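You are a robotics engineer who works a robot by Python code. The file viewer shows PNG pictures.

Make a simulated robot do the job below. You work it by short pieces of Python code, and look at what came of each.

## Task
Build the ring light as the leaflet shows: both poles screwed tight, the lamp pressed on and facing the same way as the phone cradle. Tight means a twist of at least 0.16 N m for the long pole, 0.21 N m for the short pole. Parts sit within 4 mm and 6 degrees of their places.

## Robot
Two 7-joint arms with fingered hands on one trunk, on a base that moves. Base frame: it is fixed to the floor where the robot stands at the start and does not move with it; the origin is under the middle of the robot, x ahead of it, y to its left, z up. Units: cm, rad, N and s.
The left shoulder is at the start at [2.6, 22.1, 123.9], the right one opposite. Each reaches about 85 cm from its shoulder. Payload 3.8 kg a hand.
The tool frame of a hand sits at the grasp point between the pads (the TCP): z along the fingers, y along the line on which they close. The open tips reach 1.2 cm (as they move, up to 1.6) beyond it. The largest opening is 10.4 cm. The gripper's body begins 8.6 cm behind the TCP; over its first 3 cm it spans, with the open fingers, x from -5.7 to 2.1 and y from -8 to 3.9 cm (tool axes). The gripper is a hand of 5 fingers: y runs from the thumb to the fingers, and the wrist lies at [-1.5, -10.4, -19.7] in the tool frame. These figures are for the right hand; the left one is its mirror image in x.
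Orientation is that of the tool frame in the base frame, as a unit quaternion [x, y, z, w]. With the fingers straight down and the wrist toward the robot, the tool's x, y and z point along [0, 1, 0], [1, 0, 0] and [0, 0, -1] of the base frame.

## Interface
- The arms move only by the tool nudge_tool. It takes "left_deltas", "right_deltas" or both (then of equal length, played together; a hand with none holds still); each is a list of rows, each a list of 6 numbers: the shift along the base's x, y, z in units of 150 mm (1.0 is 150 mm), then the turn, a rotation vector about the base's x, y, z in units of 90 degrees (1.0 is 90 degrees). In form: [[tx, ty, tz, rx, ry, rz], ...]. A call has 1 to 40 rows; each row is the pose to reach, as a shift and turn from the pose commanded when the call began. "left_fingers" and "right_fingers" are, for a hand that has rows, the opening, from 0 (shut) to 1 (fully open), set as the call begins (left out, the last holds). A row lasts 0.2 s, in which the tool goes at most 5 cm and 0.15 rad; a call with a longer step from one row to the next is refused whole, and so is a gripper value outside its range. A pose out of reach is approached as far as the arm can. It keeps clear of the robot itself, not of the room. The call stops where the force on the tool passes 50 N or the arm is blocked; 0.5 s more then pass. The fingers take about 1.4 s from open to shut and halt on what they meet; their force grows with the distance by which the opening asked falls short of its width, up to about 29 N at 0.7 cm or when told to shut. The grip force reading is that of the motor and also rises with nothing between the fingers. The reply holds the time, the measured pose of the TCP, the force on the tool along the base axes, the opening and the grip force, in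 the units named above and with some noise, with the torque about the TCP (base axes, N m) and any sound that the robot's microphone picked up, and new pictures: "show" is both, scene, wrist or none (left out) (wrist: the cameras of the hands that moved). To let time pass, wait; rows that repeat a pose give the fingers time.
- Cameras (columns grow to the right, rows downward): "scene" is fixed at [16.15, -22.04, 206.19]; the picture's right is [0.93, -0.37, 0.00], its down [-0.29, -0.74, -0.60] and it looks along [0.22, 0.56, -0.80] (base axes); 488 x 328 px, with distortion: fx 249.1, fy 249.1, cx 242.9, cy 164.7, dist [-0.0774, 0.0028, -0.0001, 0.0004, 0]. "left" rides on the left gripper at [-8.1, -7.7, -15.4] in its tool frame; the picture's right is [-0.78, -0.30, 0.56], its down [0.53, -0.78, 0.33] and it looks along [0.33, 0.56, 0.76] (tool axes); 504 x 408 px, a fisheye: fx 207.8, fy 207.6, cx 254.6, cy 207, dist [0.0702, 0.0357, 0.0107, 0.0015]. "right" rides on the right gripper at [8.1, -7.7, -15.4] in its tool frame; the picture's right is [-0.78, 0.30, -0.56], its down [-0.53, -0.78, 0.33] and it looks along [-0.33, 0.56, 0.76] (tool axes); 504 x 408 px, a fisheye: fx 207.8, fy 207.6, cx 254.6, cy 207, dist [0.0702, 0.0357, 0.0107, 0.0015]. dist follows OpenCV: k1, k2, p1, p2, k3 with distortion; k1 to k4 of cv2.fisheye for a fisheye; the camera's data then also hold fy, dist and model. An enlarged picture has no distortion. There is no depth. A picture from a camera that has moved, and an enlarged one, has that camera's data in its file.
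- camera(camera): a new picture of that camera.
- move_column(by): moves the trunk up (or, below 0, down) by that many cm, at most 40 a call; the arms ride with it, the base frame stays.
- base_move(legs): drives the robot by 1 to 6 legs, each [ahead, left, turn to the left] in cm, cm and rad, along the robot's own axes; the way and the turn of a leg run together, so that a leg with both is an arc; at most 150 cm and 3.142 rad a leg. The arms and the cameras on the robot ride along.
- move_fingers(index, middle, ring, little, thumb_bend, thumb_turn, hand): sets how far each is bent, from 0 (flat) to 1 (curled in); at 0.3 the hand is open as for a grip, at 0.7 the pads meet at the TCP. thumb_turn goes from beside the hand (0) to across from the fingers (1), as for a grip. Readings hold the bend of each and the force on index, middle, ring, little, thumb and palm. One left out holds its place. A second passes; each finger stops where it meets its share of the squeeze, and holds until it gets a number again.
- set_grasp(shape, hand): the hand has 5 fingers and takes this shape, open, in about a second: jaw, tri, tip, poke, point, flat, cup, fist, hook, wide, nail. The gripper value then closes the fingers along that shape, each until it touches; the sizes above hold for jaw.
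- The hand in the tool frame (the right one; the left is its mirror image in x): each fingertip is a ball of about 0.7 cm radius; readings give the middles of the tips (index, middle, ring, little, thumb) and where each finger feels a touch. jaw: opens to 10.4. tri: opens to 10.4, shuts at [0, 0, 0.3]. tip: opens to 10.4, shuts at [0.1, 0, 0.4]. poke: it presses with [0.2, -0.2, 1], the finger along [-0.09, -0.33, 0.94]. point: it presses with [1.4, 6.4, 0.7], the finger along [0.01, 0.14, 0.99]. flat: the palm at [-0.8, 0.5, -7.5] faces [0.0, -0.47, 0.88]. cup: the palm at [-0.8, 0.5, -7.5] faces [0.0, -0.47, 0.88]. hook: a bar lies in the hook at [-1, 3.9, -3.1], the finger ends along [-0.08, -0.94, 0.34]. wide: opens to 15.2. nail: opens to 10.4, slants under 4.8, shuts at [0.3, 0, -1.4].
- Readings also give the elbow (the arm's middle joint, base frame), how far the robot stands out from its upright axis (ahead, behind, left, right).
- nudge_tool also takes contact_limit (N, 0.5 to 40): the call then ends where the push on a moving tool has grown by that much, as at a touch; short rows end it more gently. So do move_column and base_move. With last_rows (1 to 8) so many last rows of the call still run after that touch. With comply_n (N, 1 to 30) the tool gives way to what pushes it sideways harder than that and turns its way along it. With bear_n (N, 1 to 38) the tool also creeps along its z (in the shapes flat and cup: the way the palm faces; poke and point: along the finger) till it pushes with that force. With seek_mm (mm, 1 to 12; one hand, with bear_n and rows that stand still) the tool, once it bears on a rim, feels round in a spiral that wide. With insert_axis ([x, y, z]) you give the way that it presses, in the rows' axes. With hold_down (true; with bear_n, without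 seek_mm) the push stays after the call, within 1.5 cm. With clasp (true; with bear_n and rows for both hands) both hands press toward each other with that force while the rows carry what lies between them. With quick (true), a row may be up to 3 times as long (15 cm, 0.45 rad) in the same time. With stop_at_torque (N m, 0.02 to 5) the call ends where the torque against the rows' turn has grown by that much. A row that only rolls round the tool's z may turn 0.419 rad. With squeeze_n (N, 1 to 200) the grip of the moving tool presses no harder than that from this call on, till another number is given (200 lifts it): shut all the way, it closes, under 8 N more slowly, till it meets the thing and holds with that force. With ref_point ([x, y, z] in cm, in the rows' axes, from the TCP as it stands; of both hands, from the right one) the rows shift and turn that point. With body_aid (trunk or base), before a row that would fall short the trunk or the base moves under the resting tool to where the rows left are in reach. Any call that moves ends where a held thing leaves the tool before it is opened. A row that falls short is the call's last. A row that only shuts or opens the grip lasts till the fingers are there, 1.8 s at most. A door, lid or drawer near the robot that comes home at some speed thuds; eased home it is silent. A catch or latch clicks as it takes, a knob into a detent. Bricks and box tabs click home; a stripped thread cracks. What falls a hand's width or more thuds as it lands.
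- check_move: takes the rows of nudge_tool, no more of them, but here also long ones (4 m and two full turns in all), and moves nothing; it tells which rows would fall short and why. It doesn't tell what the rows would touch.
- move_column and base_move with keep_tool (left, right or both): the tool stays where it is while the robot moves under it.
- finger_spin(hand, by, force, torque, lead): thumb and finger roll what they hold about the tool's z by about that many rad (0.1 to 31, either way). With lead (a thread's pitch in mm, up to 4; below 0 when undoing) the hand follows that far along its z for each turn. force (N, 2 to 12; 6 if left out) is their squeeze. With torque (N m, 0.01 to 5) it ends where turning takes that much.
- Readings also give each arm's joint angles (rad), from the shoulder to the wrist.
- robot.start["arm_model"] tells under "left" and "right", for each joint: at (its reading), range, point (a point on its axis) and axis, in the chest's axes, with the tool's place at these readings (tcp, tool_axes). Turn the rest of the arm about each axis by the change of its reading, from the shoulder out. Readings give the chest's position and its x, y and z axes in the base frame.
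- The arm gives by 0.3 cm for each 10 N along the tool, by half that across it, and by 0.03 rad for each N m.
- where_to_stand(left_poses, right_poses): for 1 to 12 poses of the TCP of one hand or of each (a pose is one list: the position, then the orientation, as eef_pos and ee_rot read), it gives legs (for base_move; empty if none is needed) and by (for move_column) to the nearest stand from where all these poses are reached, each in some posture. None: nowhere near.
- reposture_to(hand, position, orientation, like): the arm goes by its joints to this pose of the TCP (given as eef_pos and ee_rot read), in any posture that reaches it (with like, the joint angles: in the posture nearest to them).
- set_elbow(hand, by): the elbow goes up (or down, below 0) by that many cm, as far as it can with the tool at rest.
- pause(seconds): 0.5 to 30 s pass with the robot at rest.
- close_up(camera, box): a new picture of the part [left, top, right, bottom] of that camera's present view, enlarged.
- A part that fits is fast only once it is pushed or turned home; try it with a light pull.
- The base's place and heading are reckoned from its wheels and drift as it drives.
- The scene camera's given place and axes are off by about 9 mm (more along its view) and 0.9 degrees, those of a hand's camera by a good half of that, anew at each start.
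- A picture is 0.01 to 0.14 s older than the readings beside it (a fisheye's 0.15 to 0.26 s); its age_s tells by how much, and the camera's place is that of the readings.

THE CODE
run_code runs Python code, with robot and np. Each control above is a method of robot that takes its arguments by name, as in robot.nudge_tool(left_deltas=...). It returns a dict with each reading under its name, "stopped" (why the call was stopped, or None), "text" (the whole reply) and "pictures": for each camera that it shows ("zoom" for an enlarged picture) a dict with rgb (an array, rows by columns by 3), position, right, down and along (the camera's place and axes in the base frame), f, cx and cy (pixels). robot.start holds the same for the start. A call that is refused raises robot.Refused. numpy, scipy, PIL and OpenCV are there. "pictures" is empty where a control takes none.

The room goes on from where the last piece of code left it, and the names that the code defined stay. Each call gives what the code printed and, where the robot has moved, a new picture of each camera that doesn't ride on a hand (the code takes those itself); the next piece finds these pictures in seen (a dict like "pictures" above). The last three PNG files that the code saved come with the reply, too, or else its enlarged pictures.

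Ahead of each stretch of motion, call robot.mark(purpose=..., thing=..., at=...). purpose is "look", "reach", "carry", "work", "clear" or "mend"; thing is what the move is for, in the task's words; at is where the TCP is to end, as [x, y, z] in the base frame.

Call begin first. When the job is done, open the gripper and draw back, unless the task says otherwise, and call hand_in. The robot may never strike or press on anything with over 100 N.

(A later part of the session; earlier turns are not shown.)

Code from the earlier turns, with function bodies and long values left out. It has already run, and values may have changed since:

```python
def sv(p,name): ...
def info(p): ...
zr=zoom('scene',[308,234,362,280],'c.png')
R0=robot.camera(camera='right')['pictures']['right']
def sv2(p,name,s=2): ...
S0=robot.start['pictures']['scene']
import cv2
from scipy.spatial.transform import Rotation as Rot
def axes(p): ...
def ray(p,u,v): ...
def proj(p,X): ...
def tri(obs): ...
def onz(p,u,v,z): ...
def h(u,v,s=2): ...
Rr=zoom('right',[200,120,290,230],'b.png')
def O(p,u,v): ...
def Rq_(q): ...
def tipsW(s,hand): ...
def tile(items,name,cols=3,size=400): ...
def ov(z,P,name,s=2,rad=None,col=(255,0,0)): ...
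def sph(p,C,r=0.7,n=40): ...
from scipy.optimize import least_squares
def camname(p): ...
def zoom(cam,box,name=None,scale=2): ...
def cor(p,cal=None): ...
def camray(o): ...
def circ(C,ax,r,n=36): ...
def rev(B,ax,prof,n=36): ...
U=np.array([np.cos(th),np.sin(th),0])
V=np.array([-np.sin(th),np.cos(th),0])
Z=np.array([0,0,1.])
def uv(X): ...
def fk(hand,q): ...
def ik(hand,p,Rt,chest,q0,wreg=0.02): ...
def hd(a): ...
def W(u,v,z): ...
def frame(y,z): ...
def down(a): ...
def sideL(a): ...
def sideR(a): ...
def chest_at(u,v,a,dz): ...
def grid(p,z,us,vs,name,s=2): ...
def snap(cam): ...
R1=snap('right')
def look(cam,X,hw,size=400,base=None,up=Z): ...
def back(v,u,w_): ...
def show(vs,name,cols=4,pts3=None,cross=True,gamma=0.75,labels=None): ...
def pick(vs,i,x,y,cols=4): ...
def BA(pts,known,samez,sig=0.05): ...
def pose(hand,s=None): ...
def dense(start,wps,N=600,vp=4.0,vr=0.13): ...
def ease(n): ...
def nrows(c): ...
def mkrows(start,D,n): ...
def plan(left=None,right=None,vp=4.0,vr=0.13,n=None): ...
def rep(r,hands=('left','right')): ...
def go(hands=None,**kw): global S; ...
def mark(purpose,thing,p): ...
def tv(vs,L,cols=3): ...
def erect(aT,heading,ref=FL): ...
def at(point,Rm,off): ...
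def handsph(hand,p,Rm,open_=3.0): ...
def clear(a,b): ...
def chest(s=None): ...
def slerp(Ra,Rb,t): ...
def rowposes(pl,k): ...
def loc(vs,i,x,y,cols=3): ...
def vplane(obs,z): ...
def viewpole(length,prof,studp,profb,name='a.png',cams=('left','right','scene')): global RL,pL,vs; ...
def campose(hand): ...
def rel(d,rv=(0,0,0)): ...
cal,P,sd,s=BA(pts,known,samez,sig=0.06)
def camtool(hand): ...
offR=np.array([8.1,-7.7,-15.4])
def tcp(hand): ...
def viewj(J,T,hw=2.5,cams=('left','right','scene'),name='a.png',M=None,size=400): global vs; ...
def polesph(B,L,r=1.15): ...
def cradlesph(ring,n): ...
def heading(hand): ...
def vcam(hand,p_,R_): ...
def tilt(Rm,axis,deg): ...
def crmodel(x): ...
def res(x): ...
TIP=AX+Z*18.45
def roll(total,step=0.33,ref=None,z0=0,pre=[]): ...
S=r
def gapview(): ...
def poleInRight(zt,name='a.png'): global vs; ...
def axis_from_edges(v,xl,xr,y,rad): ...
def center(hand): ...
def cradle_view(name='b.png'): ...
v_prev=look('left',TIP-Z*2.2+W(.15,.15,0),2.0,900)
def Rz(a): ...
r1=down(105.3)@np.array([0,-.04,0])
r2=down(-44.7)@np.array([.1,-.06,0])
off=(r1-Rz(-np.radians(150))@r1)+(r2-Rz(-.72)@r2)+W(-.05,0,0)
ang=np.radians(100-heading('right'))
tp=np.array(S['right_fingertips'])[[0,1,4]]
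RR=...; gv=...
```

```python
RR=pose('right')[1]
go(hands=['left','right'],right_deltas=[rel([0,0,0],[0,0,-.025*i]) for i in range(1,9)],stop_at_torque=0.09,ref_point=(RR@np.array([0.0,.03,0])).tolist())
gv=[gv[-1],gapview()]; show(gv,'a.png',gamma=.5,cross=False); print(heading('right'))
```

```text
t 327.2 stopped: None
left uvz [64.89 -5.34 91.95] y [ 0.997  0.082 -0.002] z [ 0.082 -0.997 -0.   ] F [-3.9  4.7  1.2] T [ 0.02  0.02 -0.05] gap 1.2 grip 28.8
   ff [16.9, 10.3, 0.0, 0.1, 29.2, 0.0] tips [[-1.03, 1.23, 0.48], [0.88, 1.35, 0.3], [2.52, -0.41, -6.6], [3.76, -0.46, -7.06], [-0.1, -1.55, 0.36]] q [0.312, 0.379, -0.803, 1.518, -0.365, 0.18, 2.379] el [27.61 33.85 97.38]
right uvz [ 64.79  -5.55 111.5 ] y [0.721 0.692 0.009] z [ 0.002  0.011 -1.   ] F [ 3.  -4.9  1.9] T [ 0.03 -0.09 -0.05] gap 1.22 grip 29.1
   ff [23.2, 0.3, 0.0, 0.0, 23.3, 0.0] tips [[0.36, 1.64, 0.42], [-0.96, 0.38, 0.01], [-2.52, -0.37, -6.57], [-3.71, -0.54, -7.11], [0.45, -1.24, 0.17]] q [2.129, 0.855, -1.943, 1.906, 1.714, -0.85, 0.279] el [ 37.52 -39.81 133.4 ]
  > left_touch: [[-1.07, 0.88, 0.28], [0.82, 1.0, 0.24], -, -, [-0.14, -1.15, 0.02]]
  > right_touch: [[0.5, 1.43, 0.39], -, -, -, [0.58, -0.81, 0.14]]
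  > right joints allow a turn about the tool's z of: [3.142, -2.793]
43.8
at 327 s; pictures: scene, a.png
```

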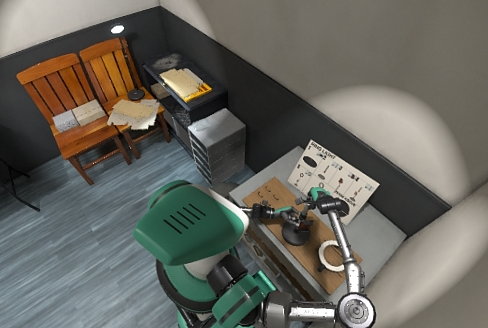

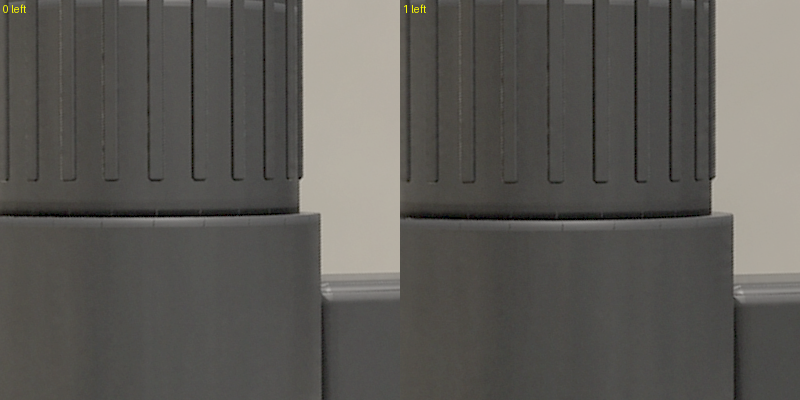

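```python
AX=W(64.85,-5.58,82.55); PS2=polesph(AX,31.8); CR=cradlesph(AX+Z*17,hd(-130))
# lamp centre from earlier pictures with the refined calibration
Q=[]
for p,L in ((zr,[(255,260),(418,88),(692,355),(530,526),(600,150),(330,425)]),(Rr,[(275,280),(420,132),(732,450),(575,602),(590,190),(370,497)])):
    q=np.array([onz(cor(p),*h(*a),82.15) for a in L]); A=np.c_[2*q[:,:2],np.ones(len(q))]; s_=np.linalg.lstsq(A,(q[:,:2]**2).sum(1),rcond=None)[0]
    print(uv(np.r_[s_[:2],0]),np.sqrt(s_[2]+s_[0]**2+s_[1]**2).round(2))
lg=W(76.9,-26.3,81.65)
pR,RR=pose('right')
pl=plan(right=[(pR+hd(-46)*5+Z*1.0,RR),(W(73,-21,110),down(28)),(W(76,-26,98),down(8)),(lg+Z*5,down(0.5))])
for b_ in rowposes(pl,'right'):
    Rh=handsph('right',*b_,3); print(uv(b_[0]),clear(Rh,PS2),clear(Rh,CR))
print(clear(handsph('right',lg,down(0),3),CR),clear(handsph('right',lg,down(0),3),handsph('left',*pose('left'),1.5)))
print(robot.check_move(**pl)['text'][:200])
```

```text
[ 70.6  -26.37   0.  ] 7.92
[ 70.44 -26.37   0.  ] 7.98
[ 66.25  -6.85 112.05] (np.float64(1.4), 13, 41) (np.float64(6.1), 10, 23)
[ 68.6   -9.64 112.49] (np.float64(3.8), 13, 42) (np.float64(6.8), 10, 29)
[ 70.18 -12.96 112.18] (np.float64(6.9), 13, 41) (np.float64(7.9), 10, 29)
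[ 71.36 -16.41 111.56] (np.float64(10.0), 8, 44) (np.float64(9.7), 10, 29)
[ 72.47 -19.79 110.57] (np.float64(13.0), 8, 44) (np.float64(11.9), 10, 29)
[ 73.76 -22.43 108.58] (np.float64(12.6), 11, 44) (np.float64(13.7), 10, 29)
[ 74.67 -24.15 105.45] (np.float64(11.4), 11, 44) (np.float64(14.6), 9, 29)
[ 75.38 -25.33 102.02] (np.float64(10.4), 11, 44) (np.float64(12.2), 11, 89)
[ 75.94 -25.97  98.43] (np.float64(9.8), 11, 44) (np.float64(9.6), 11, 29)
[ 76.4  -26.13  94.76] (np.float64(9.7), 11, 40) (np.float64(7.4), 11, 29)
[ 76.74 -26.25  91.08] (np.float64(9.6), 11, 34) (np.float64(6.0), 11, 29)
[ 76.88 -26.29  88.13] (np.float64(9.5), 11, 30) (np.float64(5.9), 11, 28)
[ 76.9  -26.3   86.65] (np.float64(9.4), 11, 28) (np.float64(5.9), 11, 27)
(np.float64(5.9), 11, 24) (np.float64(10.3), 11, 13)
every row is in reach
right fingertips at the last pose, as now bent (base frame): [[82.5, -0.9, 86.1], [81.8, -3.2, 86.6], [81.5, -4.9, 93.2], [81.7, -6.1, 93.8], [79.7, -2.0, 86.5]]
at 327 s; pictures: scene
```

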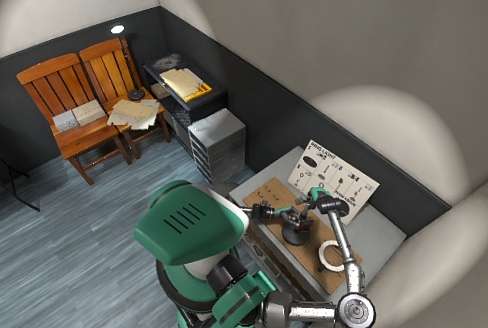

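```python
print(S['stands out'],uv(np.array(S['right_elbow'])),uv(np.array([14.46,7.04,0])))
X,e=tri([(cor(R0),)+h(703,100),(cor(R1),)+h(845,319),(cor(S0),)+h(905,413)]); print(uv(X),e)
print('floor line',[uv(onz(cor(R0),*h(*a),0)) for a in [(402,530),(383,810)]],[uv(onz(cor(R0),*h(*a),8)) for a in [(414,530),(394,810)]])
z_=look('scene',W(40,-50,110),40,600); 
show([z_],'a.png',pts3=np.array([W(a,-50,c) for a in range(0,111,5) for c in (0,78,110)]),cross=False)
```

```text
[55.0, 35.2, 38.7, 49.8] [ 37.52 -39.81 133.4 ] [15.89  2.48  0.  ]
[113.81 -47.94 112.38] [0.3, 0.64, 0.69]
floor line [array([ 54.64, -46.43,   0.  ]), array([-24.5 , -48.95,   0.  ])] [array([ 53.94, -47.26,   8.  ]), array([-20.87, -49.01,   8.  ])]
at 327 s; pictures: a.png
```

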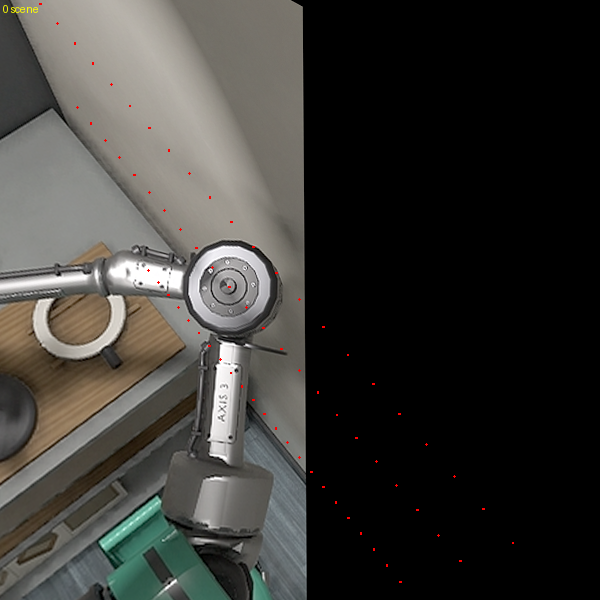

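```python
mark('clear','short pole',pose('right')[0])
go(right_deltas=[[0]*6],right_fingers=0.45)
mark('reach','lamp',lg)
r=robot.base_move(legs=[[0,9,0]],keep_tool='both'); S=r; rep(r); print(S['stands out'],S['robot x, y, heading'])
cradle_view()
```

```text
t 329.8 stopped: None
right uvz [ 64.85  -5.63 111.46] y [0.727 0.686 0.008] z [ 0.     0.012 -1.   ] F [0.2 0.2 0.3] T [0.04 0.03 0.  ] gap 4.73 grip 0.0
   ff [0.1, 0.0, 0.1, 0.1, 0.0, 0.0] tips [[0.9, 3.12, 0.47], [-0.83, 3.07, 0.41], [-2.45, -0.71, -5.6], [-3.63, -0.83, -6.25], [-0.04, -3.23, 0.31]] q [2.128, 0.859, -1.943, 1.909, 1.712, -0.846, 0.29] el [ 37.52 -39.81 133.4 ]
  > left_mean force: [0.48, 2.6, -0.73]
  > left_touch: [[-1.0, 0.85, 0.16], [0.88, 0.87, 0.09], -, -, [-0.12, -1.1, -0.01]]
  > right_mean force: [-1.24, -1.46, 0.18]
  > right joints allow a turn about the tool's z of: [3.142, -2.793]
t 332.1 stopped: None
left uvz [64.8  -5.02 91.94] y [ 0.997  0.082 -0.006] z [ 0.082 -0.997 -0.001] F [-0.1  0.3 -0.7] T [ 0.03  0.09 -0.01] gap 1.24 grip 29.2
   ff [16.2, 10.8, 0.1, 0.0, 25.9, 0.0] tips [[-0.98, 1.17, 0.41], [0.79, 1.37, 0.34], [2.52, -0.41, -6.6], [3.76, -0.46, -7.06], [-0.1, -1.47, 0.25]] q [0.351, 0.124, -0.831, 1.358, -0.393, 0.119, 2.264] el [29.18 35.36 96.42]
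right uvz [ 64.86  -5.47 111.51] y [0.72  0.694 0.01 ] z [ 0.001  0.013 -1.   ] F [-0.1  0.1  0.2] T [0.   0.01 0.01] gap 4.73 grip 0.0
   ff [0.0, 0.0, 0.1, 0.0, 0.0, 0.0] tips [[0.9, 3.12, 0.47], [-0.92, 3.15, 0.37], [-2.55, -0.68, -5.48], [-3.63, -0.83, -6.25], [-0.05, -3.09, 0.27]] q [2.128, 1.094, -1.943, 1.913, 1.81, -0.916, 0.01] el [ 32.86 -34.82 130.62]
  > left_touch: [[-0.98, 0.95, 0.2], [0.71, 0.9, 0.18], -, -, [-0.14, -1.11, 0.06]]
[54.9, 35.2, 33.1, 54.1] [11.68, 16.19, 0.297]
at 332 s; pictures: scene, b.png
```

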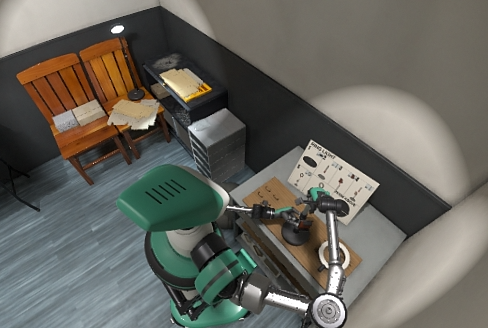

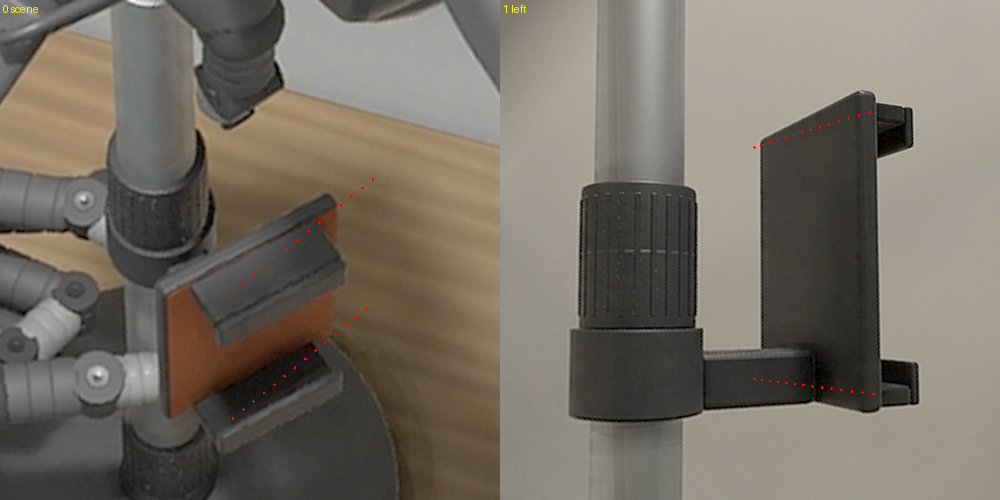

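```python
def elbow_extreme(p_,R_):
    cp,cR=chest(); sh=cp+cR@np.array([3.98,-22.12,0]); w=p_+R_@np.array([-1.5,-10.4,-19.7]); d=np.linalg.norm(w-sh); a,b_=29.3,32.9
    x=(a*a-b_*b_+d*d)/(2*d); r_=np.sqrt(max(a*a-x*x,0)); e=(w-sh)/d; c=sh+e*x
    return round(c@V-r_*np.sqrt(1-(e@V)**2),1),round(d,1)
AX=W(64.8,-5.3,82.55); PS2=polesph(AX,31.8); CR=cradlesph(AX+Z*17,hd(-134))
pR,RR=pose('right'); lg=W(77.15,-26.3,81.65)
pl=plan(right=[(pR+hd(-46)*5+Z*0.7,RR),(W(74,-17,108),down(27)),(W(76.8,-25,96),down(6)),(lg+Z*4.5,down(0.5))])
for b_ in rowposes(pl,'right'):
    Rh=handsph('right',*b_,3); print(uv(b_[0]),clear(Rh,PS2)[0],clear(Rh,CR)[0],elbow_extreme(*b_))
ok=robot.check_move(**pl)['text']; print(ok[:100]); print(robot.check_move(**plan(right=[(W(74,-17,108),down(27)),(lg,down(0.5))]))['text'][:100])
```

```text
[ 66.31  -6.89 111.98] 1.4 6.0 (np.float64(-34.9), np.float64(42.5))
[ 68.85  -9.69 112.17] 4.2 6.9 (np.float64(-34.6), np.float64(45.2))
[ 71.12 -12.54 111.15] 6.8 8.0 (np.float64(-34.5), np.float64(46.9))
[ 73.03 -15.28 109.37] 9.2 9.4 (np.float64(-34.4), np.float64(48.3))
[ 74.45 -17.98 107.13] 8.7 11.2 (np.float64(-34.5), np.float64(49.3))
[ 75.41 -20.46 104.43] 8.1 12.5 (np.float64(-34.6), np.float64(50.1))
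[ 76.12 -22.63 101.4 ] 8.1 11.0 (np.float64(-34.5), np.float64(50.9))
[ 76.62 -24.35  98.06] 8.7 9.1 (np.float64(-34.4), np.float64(51.6))
[ 76.9  -25.34  94.42] 9.2 7.4 (np.float64(-34.0), np.float64(52.3))
[ 77.07 -25.98  90.69] 9.7 6.6 (np.float64(-33.4), np.float64(53.3))
[ 77.14 -26.26  87.67] 9.8 6.6 (np.float64(-32.8), np.float64(54.2))
[ 77.15 -26.3   86.15] 9.8 6.7 (np.float64(-32.4), np.float64(54.6))
every row is in reach
right fingertips at the last pose, as now bent (base frame): [[84.0, -0.7, 85.
every row is in reach
right fingertips at the last pose, as now bent (base frame): [[84.0, -0.7, 81.
at 332 s; pictures: scene
```

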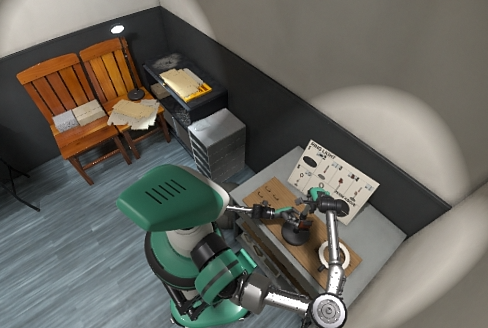

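```python
mark('reach','lamp',lg)
go(**pl)
R9=snap('right'); L9=snap('left'); S9=snap('scene')
LC=W(70.5,-26.35,82.15); la=hd(0.3)
lampM=lambda C,n,a: np.vstack([rev(C,n,[(0,8),(0,5.4),(-2,8),(-2,5.4)],72),rev(C-n*.85-a*11.45,a,[(0,1.1),(0,.62),(3.3,1.1)])])
M=np.vstack([lampM(LC,Z,la)]+[sph(cor(R9),x,.6,16) for x in tipsW(S,'right')[[0,1,4]]])
vs=[look('right',W(72,-26.3,82),12,600,R9),look('left',W(70,-26.3,82),12,600,L9)]
show(vs,'a.png',pts3=M,gamma=.7,cross=False)
vl=[look('right',P[k],2.2,250,R9) for k in ('rail1','rail2','lamphole')]+[look('left',P[k],2.2,250,L9) for k in ('rail2',)]; show(vl,'b.png')
```

```text
t 334.9 stopped: None
right uvz [ 76.92 -26.42  86.05] y [ 1.     0.005 -0.002] z [-0.002 -0.004 -1.   ] F [-0.4  0.5 -0.4] T [ 0.04 -0.    0.03] gap 4.71 grip 0.1
   ff [0.0, 0.1, 0.0, 0.0, 0.1, 0.1] tips [[0.94, 3.02, 0.43], [-0.92, 3.15, 0.37], [-2.55, -0.68, -5.48], [-3.63, -0.83, -6.25], [-0.05, -3.09, 0.27]] q [1.593, 0.922, -2.098, 1.211, 1.422, -0.44, 0.499] el [ 37.74 -31.68 121.61]
  > left_touch: [[-0.97, 0.88, 0.15], [0.64, 0.91, 0.13], -, -, [-0.09, -1.07, -0.01]]
  > right joints allow a turn about the tool's z of: [0.0, 0.0]
at 335 s; pictures: scene, a.png, b.png
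```

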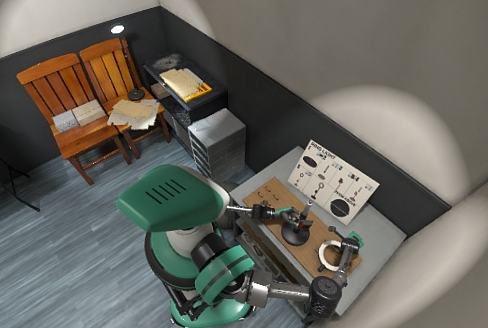

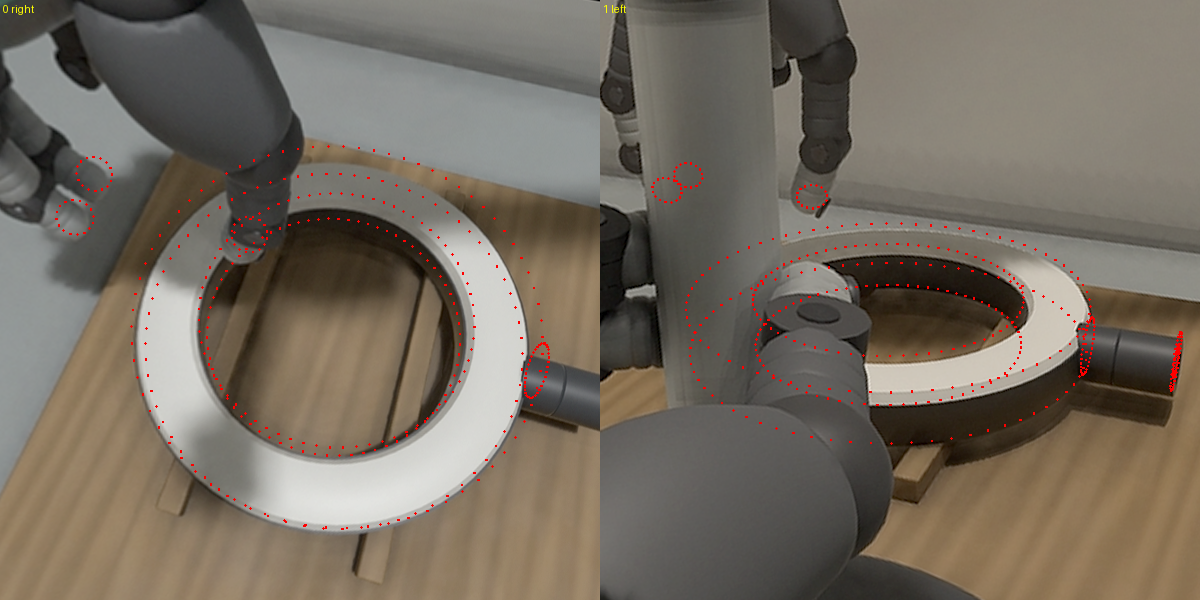

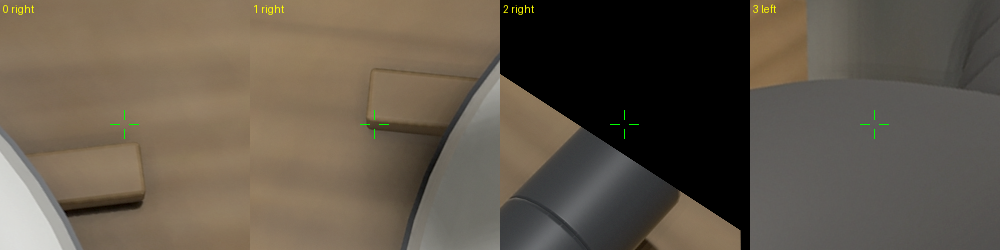

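```python
def radial_edges(v,C,zz,r0,r1,angs,sign):
    g=cv2.GaussianBlur(v['rgb'].astype(np.float32).mean(2),(0,0),0.8); out=[]
    for a in angs:
        rs=np.linspace(r0,r1,120); X=np.array([[*(C[:2]+r_*hd(a)[:2]),zz] for r_ in rs]); m=proj(v,X).astype(np.float32)
        I=cv2.remap(g,m[None,:,0],m[None,:,1],cv2.INTER_LINEAR)[0]; d=np.gradient(np.log(I+8))*sign; k=d.argmax(); out.append(m[k])
    return np.array(out)
v=look('right',W(70.5,-26.2,82),11.5,900,R9)
ao=[a for a in range(-150,165,10) if not -65<a<-20]; ai=[a for a in range(-170,181,10) if not -70<a<-15]
eo=radial_edges(v,LC,82.05,7.0,8.6,ao,-1); ei=radial_edges(v,LC,82.05,4.7,6.2,ai,+1)
def fitc(zz):
    A=np.array([onz(v,*e,zz) for e in eo]); B=np.array([onz(v,*e,zz) for e in ei])
    f=lambda x: np.r_[np.linalg.norm(A[:,:2]-x[:2],axis=1)-x[2],np.linalg.norm(B[:,:2]-x[:2],axis=1)-x[3]]
    s=least_squares(f,[*LC[:2],8,5.4],loss='cauchy',f_scale=.05); return s.x,np.median(np.abs(s.fun))
for zz in (82.2,82.05,81.9,81.7):
    x,m=fitc(zz); print(zz,uv(np.r_[x[:2],0]),x[2:].round(2),round(m,3))
for zz in (80.1,79.9,79.7):
    a=onz(vl[0],139,143,zz); b_=onz(vl[1],118,120,zz); print(zz,uv(a),uv(b_),np.linalg.norm(a-b_))
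print(uv(np.array(R9['position'])-pose('right')[1]@offR))
```

```text
82.2 [ 70.57 -25.75   0.  ] [7.55 5.18] 0.025
82.05 [ 70.58 -25.81   0.  ] [7.61 5.22] 0.026
81.9 [ 70.58 -25.87   0.  ] [7.67 5.26] 0.026
81.7 [ 70.6  -25.95   0.  ] [7.75 5.31] 0.026
80.1 [ 66.27 -17.39  80.1 ] [ 73.97 -17.46  80.1 ] 7.697728104966127
79.9 [ 66.24 -17.39  79.9 ] [ 74.01 -17.45  79.9 ] 7.770779385253665
79.7 [ 66.21 -17.38  79.7 ] [ 74.06 -17.45  79.7 ] 7.8438306655411765
[ 77.12 -26.4   86.1 ]
at 335 s; pictures: 526_zoom.png
```

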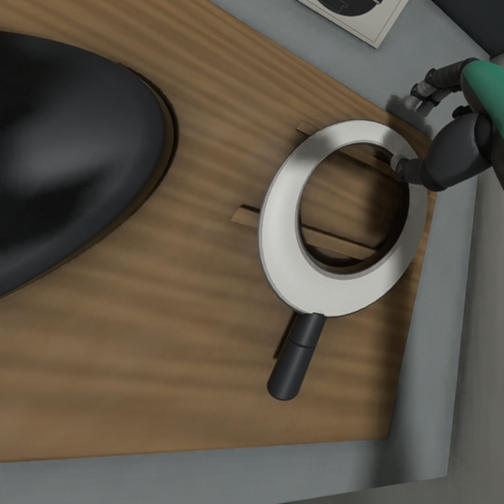

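```python
def settle():
    global S
    S=robot.pause(seconds=0.5); return S
settle(); R9=snap('right')
v=look('right',W(70.5,-26.2,82),11.5,900,R9)
eo=radial_edges(v,LC,82.05,7.2,8.7,ao,-1); ei=radial_edges(v,LC,82.05,4.7,6.2,ai,+1)
for zz in (82.2,82.05,81.9):
    x,m=fitc(zz); print(zz,uv(np.r_[x[:2],0]),x[2:].round(2),round(m,3))
print(uv(np.array(R9['position'])-pose('right')[1]@offR),uv(pose('right')[0]))
M=lampM(LC,Z,la)
C=AX+Z*19+hd(-134)*3
vs=[look('right',W(70,-26.3,82),13,600,R9),look('left',W(67,-26.3,82),8,600)]; show(vs,'a.png',pts3=M,gamma=.7,cross=False)
vc=[look('scene',C,6,600),look('left',C,6,600)]; show(vc,'b.png',gamma=.6,cross=False)
```

```text
82.2 [ 70.57 -25.94   0.  ] [7.75 5.3 ] 0.025
82.05 [ 70.58 -26.     0.  ] [7.81 5.35] 0.025
81.9 [ 70.59 -26.06   0.  ] [7.88 5.39] 0.025
[ 77.15 -26.33  86.13] [ 76.95 -26.4   86.09]
at 335 s; pictures: scene, a.png, b.png
```

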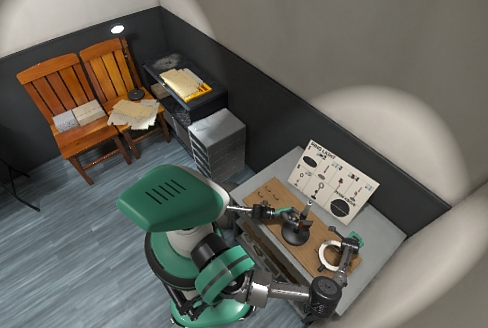

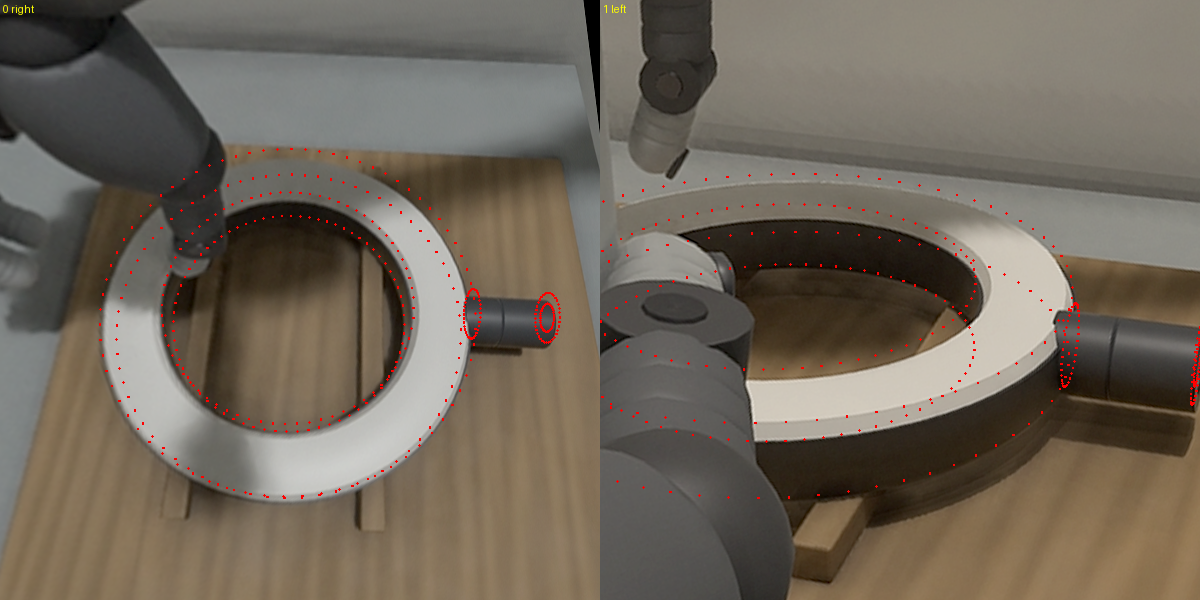

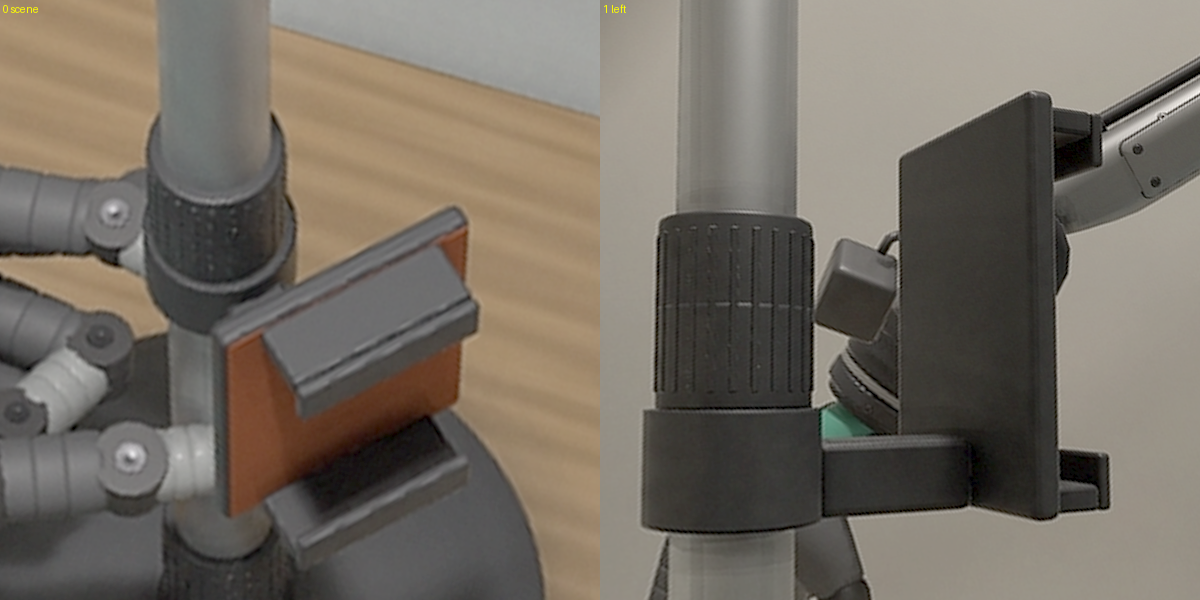

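```python
go(right_deltas=[rel(W(.1*min(1,f*2),.3*min(1,f*2),-4.58*f)) for f in ease(9)[0]],right_fingers=0.39,contact_limit=5)
if not S['stopped']:
    go(right_deltas=[[0]*6]*3,right_fingers=0.0,squeeze_n=200)
    settle(); rep(S,['right'])
LC=W(70.59,-26.06,82.15)
vs=[look('right',W(71,-26.3,82),13,600),look('left',W(67,-26.3,82),8,600)]; show(vs,'a.png',pts3=lampM(LC,Z,la),gamma=.7,cross=False)
```

```text
t 337.8 stopped: None
right uvz [ 77.2  -26.06  81.71] y [ 1.     0.007 -0.002] z [-0.002 -0.004 -1.   ] F [-0.4  0.7 -0.7] T [ 0.02 -0.01 -0.02] gap 3.74 grip 0.1
   ff [0.1, 0.0, 0.1, 0.1, 0.1, 0.0] tips [[0.87, 2.73, 0.36], [-0.88, 2.7, 0.37], [-2.55, -0.68, -5.48], [-3.63, -0.83, -6.25], [0.0, -2.76, 0.29]] q [1.496, 0.84, -2.115, 1.096, 1.45, -0.349, 0.496] el [ 39.44 -30.25 119.51]
  > left_touch: [[-1.05, 0.92, 0.16], [0.71, 0.95, 0.09], -, -, [-0.13, -1.07, -0.03]]
  > right joints allow a turn about the tool's z of: [0.0, 0.0]
t 339.6 stopped: None
right uvz [ 77.15 -26.04  81.69] y [ 1.     0.005 -0.002] z [-0.002 -0.001 -1.   ] F [-0.1 -0.5 -0.4] T [ 0.01 -0.02 -0.02] gap 1.4 grip 28.6
   ff [14.6, 12.3, 0.1, 0.0, 28.9, 0.1] tips [[1.15, 1.42, 0.38], [-0.9, 1.55, 0.37], [-2.49, -0.69, -6.24], [-3.62, -0.73, -6.85], [-0.09, -1.87, 0.27]] q [1.497, 0.84, -2.117, 1.1, 1.442, -0.349, 0.508] el [ 39.41 -30.3  119.98]
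  > left_mean force: [0.26, -0.18, 0.94]
  > left_touch: [[-1.04, 0.95, 0.14], [0.72, 0.85, 0.08], -, -, [-0.08, -1.05, -0.01]]
  > right_mean force: [0.01, 0.07, 0.08]
  > right_touch: [[0.95, 1.0, 0.41], [-0.88, 1.14, 0.43], -, -, [0.09, -1.31, 0.32]]
  > right joints allow a turn about the tool's z of: [0.0, 0.0]
t 340.1 stopped: None
right uvz [ 77.15 -26.04  81.69] y [1.    0.005 0.002] z [ 0.002 -0.003 -1.   ] F [-0.4 -0.3  0.4] T [ 0.02 -0.01  0.05] gap 1.4 grip 29.2
   ff [14.6, 12.6, 0.0, 0.0, 28.6, 0.0] tips [[1.01, 1.35, 0.43], [-0.98, 1.5, 0.36], [-2.43, -0.58, -6.54], [-3.66, -0.64, -7.04], [0.03, -1.75, 0.31]] q [1.497, 0.841, -2.117, 1.1, 1.445, -0.347, 0.503] el [ 39.52 -30.15 119.59]
  > left_mean force: [-0.25, 0.14, 0.55]
  > left_touch: [[-0.96, 0.89, 0.15], [0.71, 0.87, 0.14], -, -, [-0.13, -1.13, 0.06]]
  > right_mean force: [0.05, -0.31, 0.06]
  > right_touch: [[0.83, 0.99, 0.43], [-0.93, 1.13, 0.44], -, -, [0.1, -1.32, 0.34]]
at 340 s; pictures: scene, a.png
```

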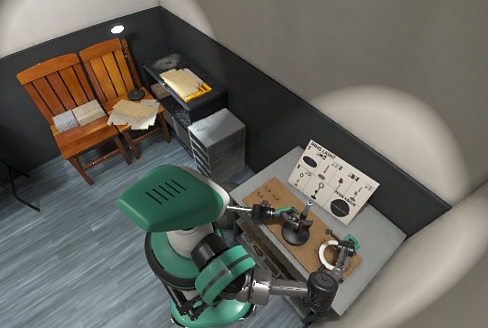

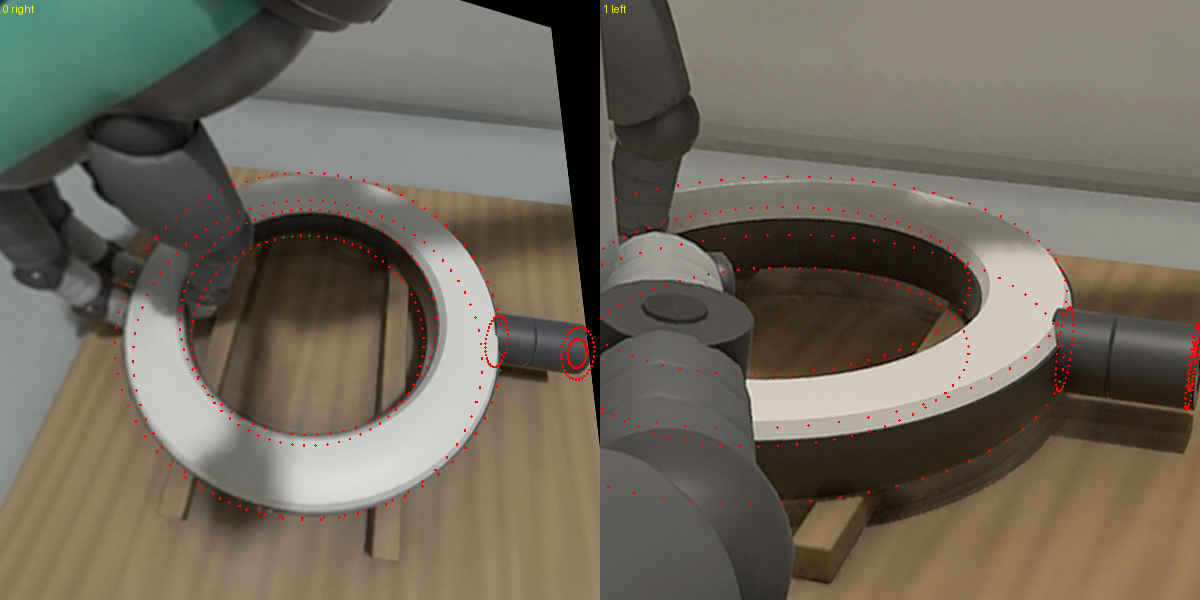

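```python
def head_of(a,b_): d=b_-a; return np.degrees(np.arctan2(d@V,d@U))
a=onz(vc[0],229,346,105.2); b_=onz(vc[0],467,228,105.2); c=onz(vc[0],229,516,97.7); d=onz(vc[0],459,405,97.7)
print('cradle faces',head_of(a,b_)-90,head_of(c,d)-90,np.linalg.norm(a-b_),np.linalg.norm(c-d))
mark('carry','lamp',W(64.8,-5.3,131))
go(right_deltas=[rel([0,0,z]) for z in (.5,1.4,2.5,3.2)]); settle(); rep(S,['right'])
pR,RR=pose('right'); LC2=LC+Z*3.2
vs=[look('right',W(71,-26.3,85),13,600),look('left',W(67,-26.3,84),9,600)]; show(vs,'a.png',pts3=lampM(LC2,Z,la),gamma=.7,cross=False)
```

```text
cradle faces -132.05889566142818 -133.08750513240847 5.288134183120994 5.352291323392656
t 341.4 stopped: None
right uvz [ 77.18 -25.93  84.87] y [ 1.     0.008 -0.002] z [-0.002  0.003 -1.   ] F [-0.6  0.8 -1.3] T [-0.   -0.08  0.01] gap 1.39 grip 29.5
   ff [14.8, 12.5, 0.0, 0.0, 28.6, 0.0] tips [[1.01, 1.35, 0.43], [-0.95, 1.46, 0.3], [-2.48, -0.47, -6.63], [-3.73, -0.48, -7.05], [0.09, -1.83, 0.32]] q [1.564, 0.894, -2.096, 1.178, 1.431, -0.415, 0.499] el [ 38.52 -31.23 121.09]
  > left_touch: [[-0.99, 0.87, 0.09], [0.73, 0.9, 0.07], -, -, [-0.17, -1.12, -0.03]]
  > right_touch: [[0.97, 0.97, 0.36], [-0.96, 1.1, 0.39], -, -, [0.13, -1.29, 0.34]]
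  > right joints allow a turn about the tool's z of: [0.0, 0.0]
t 341.9 stopped: None
right uvz [ 77.17 -25.94  84.88] y [ 1.     0.008 -0.002] z [-0.002  0.003 -1.   ] F [-0.5 -0.3 -1.1] T [ 0.01 -0.09  0.04] gap 1.39 grip 29.0
   ff [16.0, 13.2, 0.0, 0.1, 29.2, 0.0] tips [[1.01, 1.35, 0.43], [-0.82, 1.46, 0.35], [-2.5, -0.37, -6.51], [-3.73, -0.48, -7.05], [0.09, -1.83, 0.32]] q [1.564, 0.894, -2.096, 1.178, 1.431, -0.415, 0.499] el [ 38.52 -31.23 121.09]
  > left_mean force: [-0.38, -0.18, 3.15]
  > left_touch: [[-0.75, 0.88, 0.12], [0.67, 0.94, 0.11], -, -, [-0.03, -1.16, -0.18]]
  > right_mean force: [0.45, 0.02, -1.08]
  > right_touch: [[1.07, 0.98, 0.46], [-0.72, 1.08, 0.42], -, -, [0.09, -1.38, 0.25]]
at 342 s; pictures: scene, a.png
```

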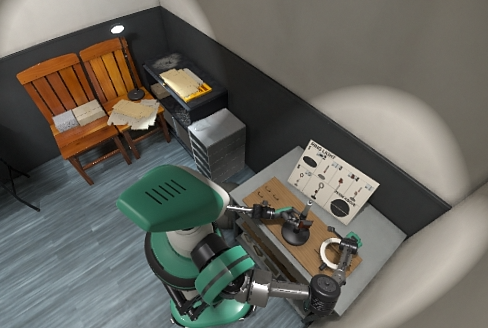

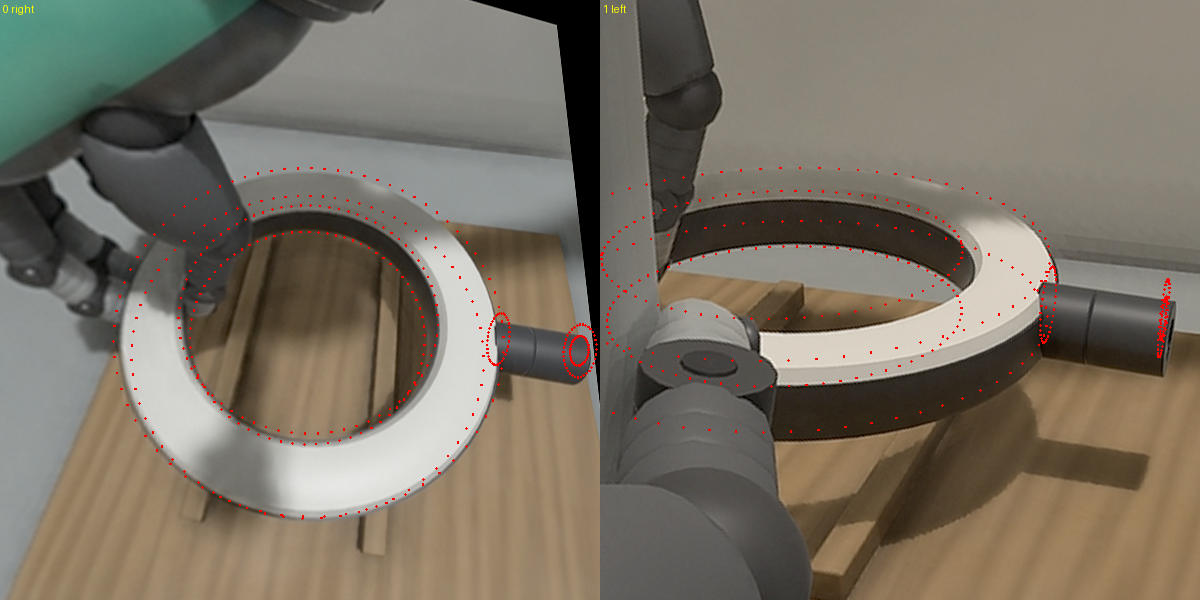

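```python
hT=np.array([0.05,-18.1,0.55]); cT=np.array([0.05,-6.65,0.5])
TIP2=W(64.8,-5.3,114.25); Rf=frame(Z,hd(47.5))
hov=at(TIP2+Z*2.2,Rf,hT)
pR,RR=pose('right')
def pitchyaw(pitch,yaw): return tilt(down(yaw),-hd(yaw+90),pitch)
wps=[(W(76,-26,93),pitchyaw(12,2)),(W(73.5,-25,109),pitchyaw(42,12)),(W(70,-20,126),pitchyaw(72,30)),(W(67,-12,136),pitchyaw(87,43)),hov]
pl=plan(right=wps,vp=3.6,vr=.11)
def lampsph(p_,R_):
    C=[cT+6.7*np.array([np.cos(a),np.sin(a),0]) for a in np.linspace(0,2*np.pi,28,endpoint=False)]+[hT+np.array([0,s,0]) for s in (1,2,3)]
    return p_+np.array(C)@R_.T,np.r_[np.full(28,1.65),1.4,1.2,1.2]
q=np.array(S['right_joint angles'])
for b_ in rowposes(pl,'right'):
    Rh=handsph('right',*b_,1.6); Ls=lampsph(*b_)
    print(uv(b_[0]),uv(b_[0]+b_[1]@hT),clear(Rh,PS2)[0],clear(Rh,CR)[0],clear(Ls,PS2)[0],clear(Ls,CR)[0],elbow_extreme(*b_))
print(robot.check_move(**pl)['text'][:600])
q0=np.array([0.5,0.5,-.5,2,0,0,0]); print(ik('right',*hov,chest(),q0))
```

```text
[ 76.9  -25.99  86.82] [ 58.84 -26.2   85.42] 9.3 5.8 11.6 13.8 (np.float64(-33.3), np.float64(53.4))
[ 76.38 -26.05  90.35] [ 58.54 -26.46  87.31] 9.1 4.9 11.9 11.8 (np.float64(-35.1), np.float64(50.7))
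[ 75.88 -25.96  93.83] [ 58.42 -26.66  89.08] 9.1 4.5 11.9 10.0 (np.float64(-36.5), np.float64(48.3))
[ 75.42 -25.81  97.1 ] [ 58.57 -27.01  90.57] 9.8 5.2 11.9 8.7 (np.float64(-37.5), np.float64(46.3))
[ 74.96 -25.63 100.28] [ 58.92 -27.3   92.04] 10.7 6.6 11.9 7.9 (np.float64(-38.2), np.float64(44.6))
[ 74.48 -25.43 103.4 ] [ 59.44 -27.51  93.54] 11.7 8.2 11.8 7.7 (np.float64(-38.7), np.float64(43.2))
[ 73.96 -25.21 106.49] [ 60.09 -27.64  95.11] 12.9 10.0 11.7 7.6 (np.float64(-39.1), np.float64(42.0))
[ 73.39 -24.94 109.59] [ 60.82 -27.67  96.84] 14.2 11.8 11.5 7.4 (np.float64(-39.3), np.float64(41.1))
[ 72.8  -24.47 112.7 ] [ 61.55 -27.4   98.81] 15.7 13.9 11.1 7.1 (np.float64(-39.4), np.float64(40.7))
[ 72.21 -23.75 115.81] [ 62.4  -26.77 100.89] 17.0 15.7 10.4 7.1 (np.float64(-39.5), np.float64(40.4))
[ 71.61 -22.82 118.89] [ 63.31 -25.82 103.07] 17.2 17.3 9.6 7.7 (np.float64(-39.5), np.float64(40.2))
[ 70.97 -21.72 121.91] [ 64.26 -24.59 105.34] 16.8 18.6 8.7 8.4 (np.float64(-39.5), np.float64(40.1))
[ 70.29 -20.51 124.86] [ 65.22 -23.13 107.68] 16.8 19.7 8.2 9.5 (np.float64(-39.5), np.float64(40.0))
[ 69.56 -19.11 127.91] [ 65.83 -21.3  110.33] 17.3 21.1 8.0 10.5 (np.float64(-39.5), np.float64(39.9))
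[ 68.92 -17.46 131.01] [ 66.17 -19.17 113.19] 18.1 22.6 8.1 11.0 (np.float64(-39.4), np.float64(39.7))
[ 68.23 -15.45 133.87] [ 66.46 -16.63 115.89] 18.9 23.0 8.4 11.9 (np.float64(-39.4), np.float64(39.4))
[ 67.29 -12.75 135.89] [ 66.66 -13.2  117.8 ] 19.0 22.0 6.9 12.8 (np.float64(-39.2), np.float64(38.9))
[ 66.01  -9.51 135.82] [ 65.98  -9.45 117.71] 17.6 19.9 3.9 12.4 (np.float64(-39.1), np.float64(37.5))
[ 64.96  -6.95 135.12] [ 65.19  -6.63 117.01] 16.1 18.0 1.8 12.1 (np.float64(-39.0), np.float64(36.2))
[ 64.47  -5.74 134.55] [ 64.8   -5.3  116.45] 15.1 17.0 1.0 11.9 (np.float64(-38.9), np.float64(35.6))
every row is in reach
right fingertips at the last pose, as now bent (base frame): [[62.5, 14.2, 135.9], [64.1, 13.3, 136.0], [62.7, 6.4, 134.0], [63.5, 5.4, 133.9], [63.4, 13.7, 132.7]]
(array([ 0.37584187,  1.07463858, -0.11783539,  2.12086703,  0.55921498,
        0.29548404,  0.82891368]), np.float64(0.00020388370589656342), array([ 34.98764094, -26.63409441, 111.18782607]), array([ 56.18865142,  -4.99131036, 124.10721287]), np.float64(0.3924029671482905))
at 342 s; pictures: scene
```

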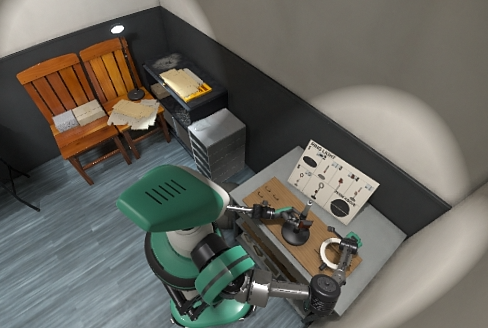

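```python
r=robot.set_elbow(hand='right',by=-17); S=r; rep(r,['right'])
pl=plan(right=wps,vp=3.6,vr=.11)
ok=robot.check_move(**pl)['text']; print(ok[:200])
if ok.startswith('every row') and S['right_finger_gap']>1.0:
    go(**pl); settle(); rep(S); print(S['stands out'])
    pR,RR=pose('right'); b={c:snap(c) for c in ('left','right','scene')}
    C=pR+RR@cT; H=pR+RR@hT
    M=np.vstack([lampM(C-RR[:,2]*0.9,-RR[:,2],RR[:,1]),rev(TIP2,Z,[(0,.42),(-1.8,1.1)])])
    vs=[look(c,H-Z*.5,3.5,400,b[c]) for c in b]+[look(c,C-Z*2,12,400,b[c]) for c in b]
    show(vs,'a.png',cols=3,pts3=M,gamma=.6,cross=False)
```

```text
t 344.6 stopped: None
right uvz [ 77.11 -25.96  84.74] y [ 1.     0.008 -0.002] z [-0.002  0.003 -1.   ] F [-0.8 -0.1 -1.7] T [-0.01 -0.11 -0.01] gap 1.33 grip 29.1
   ff [16.7, 11.6, 0.0, 0.1, 27.8, 0.1] tips [[1.07, 1.3, 0.46], [-0.68, 1.46, 0.44], [-2.5, -0.37, -6.51], [-3.73, -0.48, -7.05], [0.12, -1.81, 0.31]] q [0.62, 0.606, -0.309, 1.178, 0.67, -0.995, 0.005] el [ 34.17 -26.18 104.53]
  > left_touch: [[-0.9, 0.86, -0.08], [0.82, 0.87, -0.03], -, -, [0.0, -0.94, -0.27]]
  > right_touch: [[1.01, 0.98, 0.47], [-0.54, 1.11, 0.46], -, -, [0.17, -1.33, 0.22]]
every row is in reach
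right fingertips at the last pose, as now bent (base frame): [[62.5, 14.3, 135.9], [64.1, 13.5, 136.1], [62.7, 6.4, 134.2], [63.6, 5.4, 134.1], [63.3, 13.8, 132.8]]
t 349.1 stopped: None
right uvz [ 64.46  -5.92 134.67] y [ 0.007 -0.005  1.   ] z [ 0.681  0.732 -0.001] F [ 0.5 -0.1 -1.6] T [ 0.01 -0.01  0.04] gap 1.34 grip 29.7
   ff [17.0, 10.9, 0.0, 0.0, 29.2, 0.1] tips [[1.04, 1.39, 0.48], [-0.8, 1.47, 0.4], [-2.5, -0.37, -6.51], [-3.73, -0.48, -7.05], [0.22, -1.76, 0.36]] q [0.391, 0.433, 0.169, 2.128, 1.909, -0.536, -0.85] el [ 30.01 -23.16 100.08]
  > left_touch: [[-1.0, 0.9, -0.09], [0.77, 0.91, 0.03], -, -, [0.0, -0.95, -0.32]]
  > right_touch: [[0.95, 1.05, 0.38], [-0.7, 0.97, 0.4], -, -, [0.18, -1.35, 0.28]]
  > right joints allow a turn about the tool's z of: [0.175, -2.967]
t 349.6 stopped: None
left uvz [64.74 -5.52 91.85] y [ 0.997  0.082 -0.007] z [ 0.082 -0.997  0.003] F [ 0.8 -4.8  0.9] T [-0.    0.02 -0.03] gap 1.16 grip 28.9
   ff [16.2, 9.6, 0.1, 0.0, 23.2, 0.0] tips [[-1.04, 1.11, 0.36], [0.82, 1.19, 0.28], [2.52, -0.41, -6.6], [3.76, -0.46, -7.06], [-0.06, -1.17, 0.24]] q [0.354, 0.119, -0.834, 1.351, -0.375, 0.119, 2.246] el [29.12 35.58 96.07]
right uvz [ 64.48  -5.96 134.67] y [ 0.006 -0.004  1.   ] z [ 0.68   0.733 -0.002] F [ 0.2 -0.6 -0.8] T [-0.02  0.01 -0.02] gap 1.34 grip 28.8
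   ff [17.0, 10.9, 0.0, 0.0, 29.0, 0.1] tips [[1.04, 1.39, 0.48], [-0.8, 1.47, 0.4], [-2.5, -0.37, -6.51], [-3.73, -0.48, -7.05], [0.22, -1.76, 0.36]] q [0.391, 0.433, 0.169, 2.126, 1.911, -0.538, -0.85] el [ 30.01 -23.16 100.08]
  > left_mean force: [2.19, -4.79, 1.14]
  > left_touch: [[-0.98, 0.91, -0.13], [0.78, 0.95, 0.0], -, -, [-0.01, -0.9, -0.28]]
  > right_mean force: [0.17, 0.09, -1.79]
  > right_touch: [[1.06, 1.02, 0.47], [-0.77, 1.03, 0.38], -, -, [0.17, -1.41, 0.33]]
[54.0, 35.2, 33.1, 41.4]
at 350 s; pictures: scene, a.png
```

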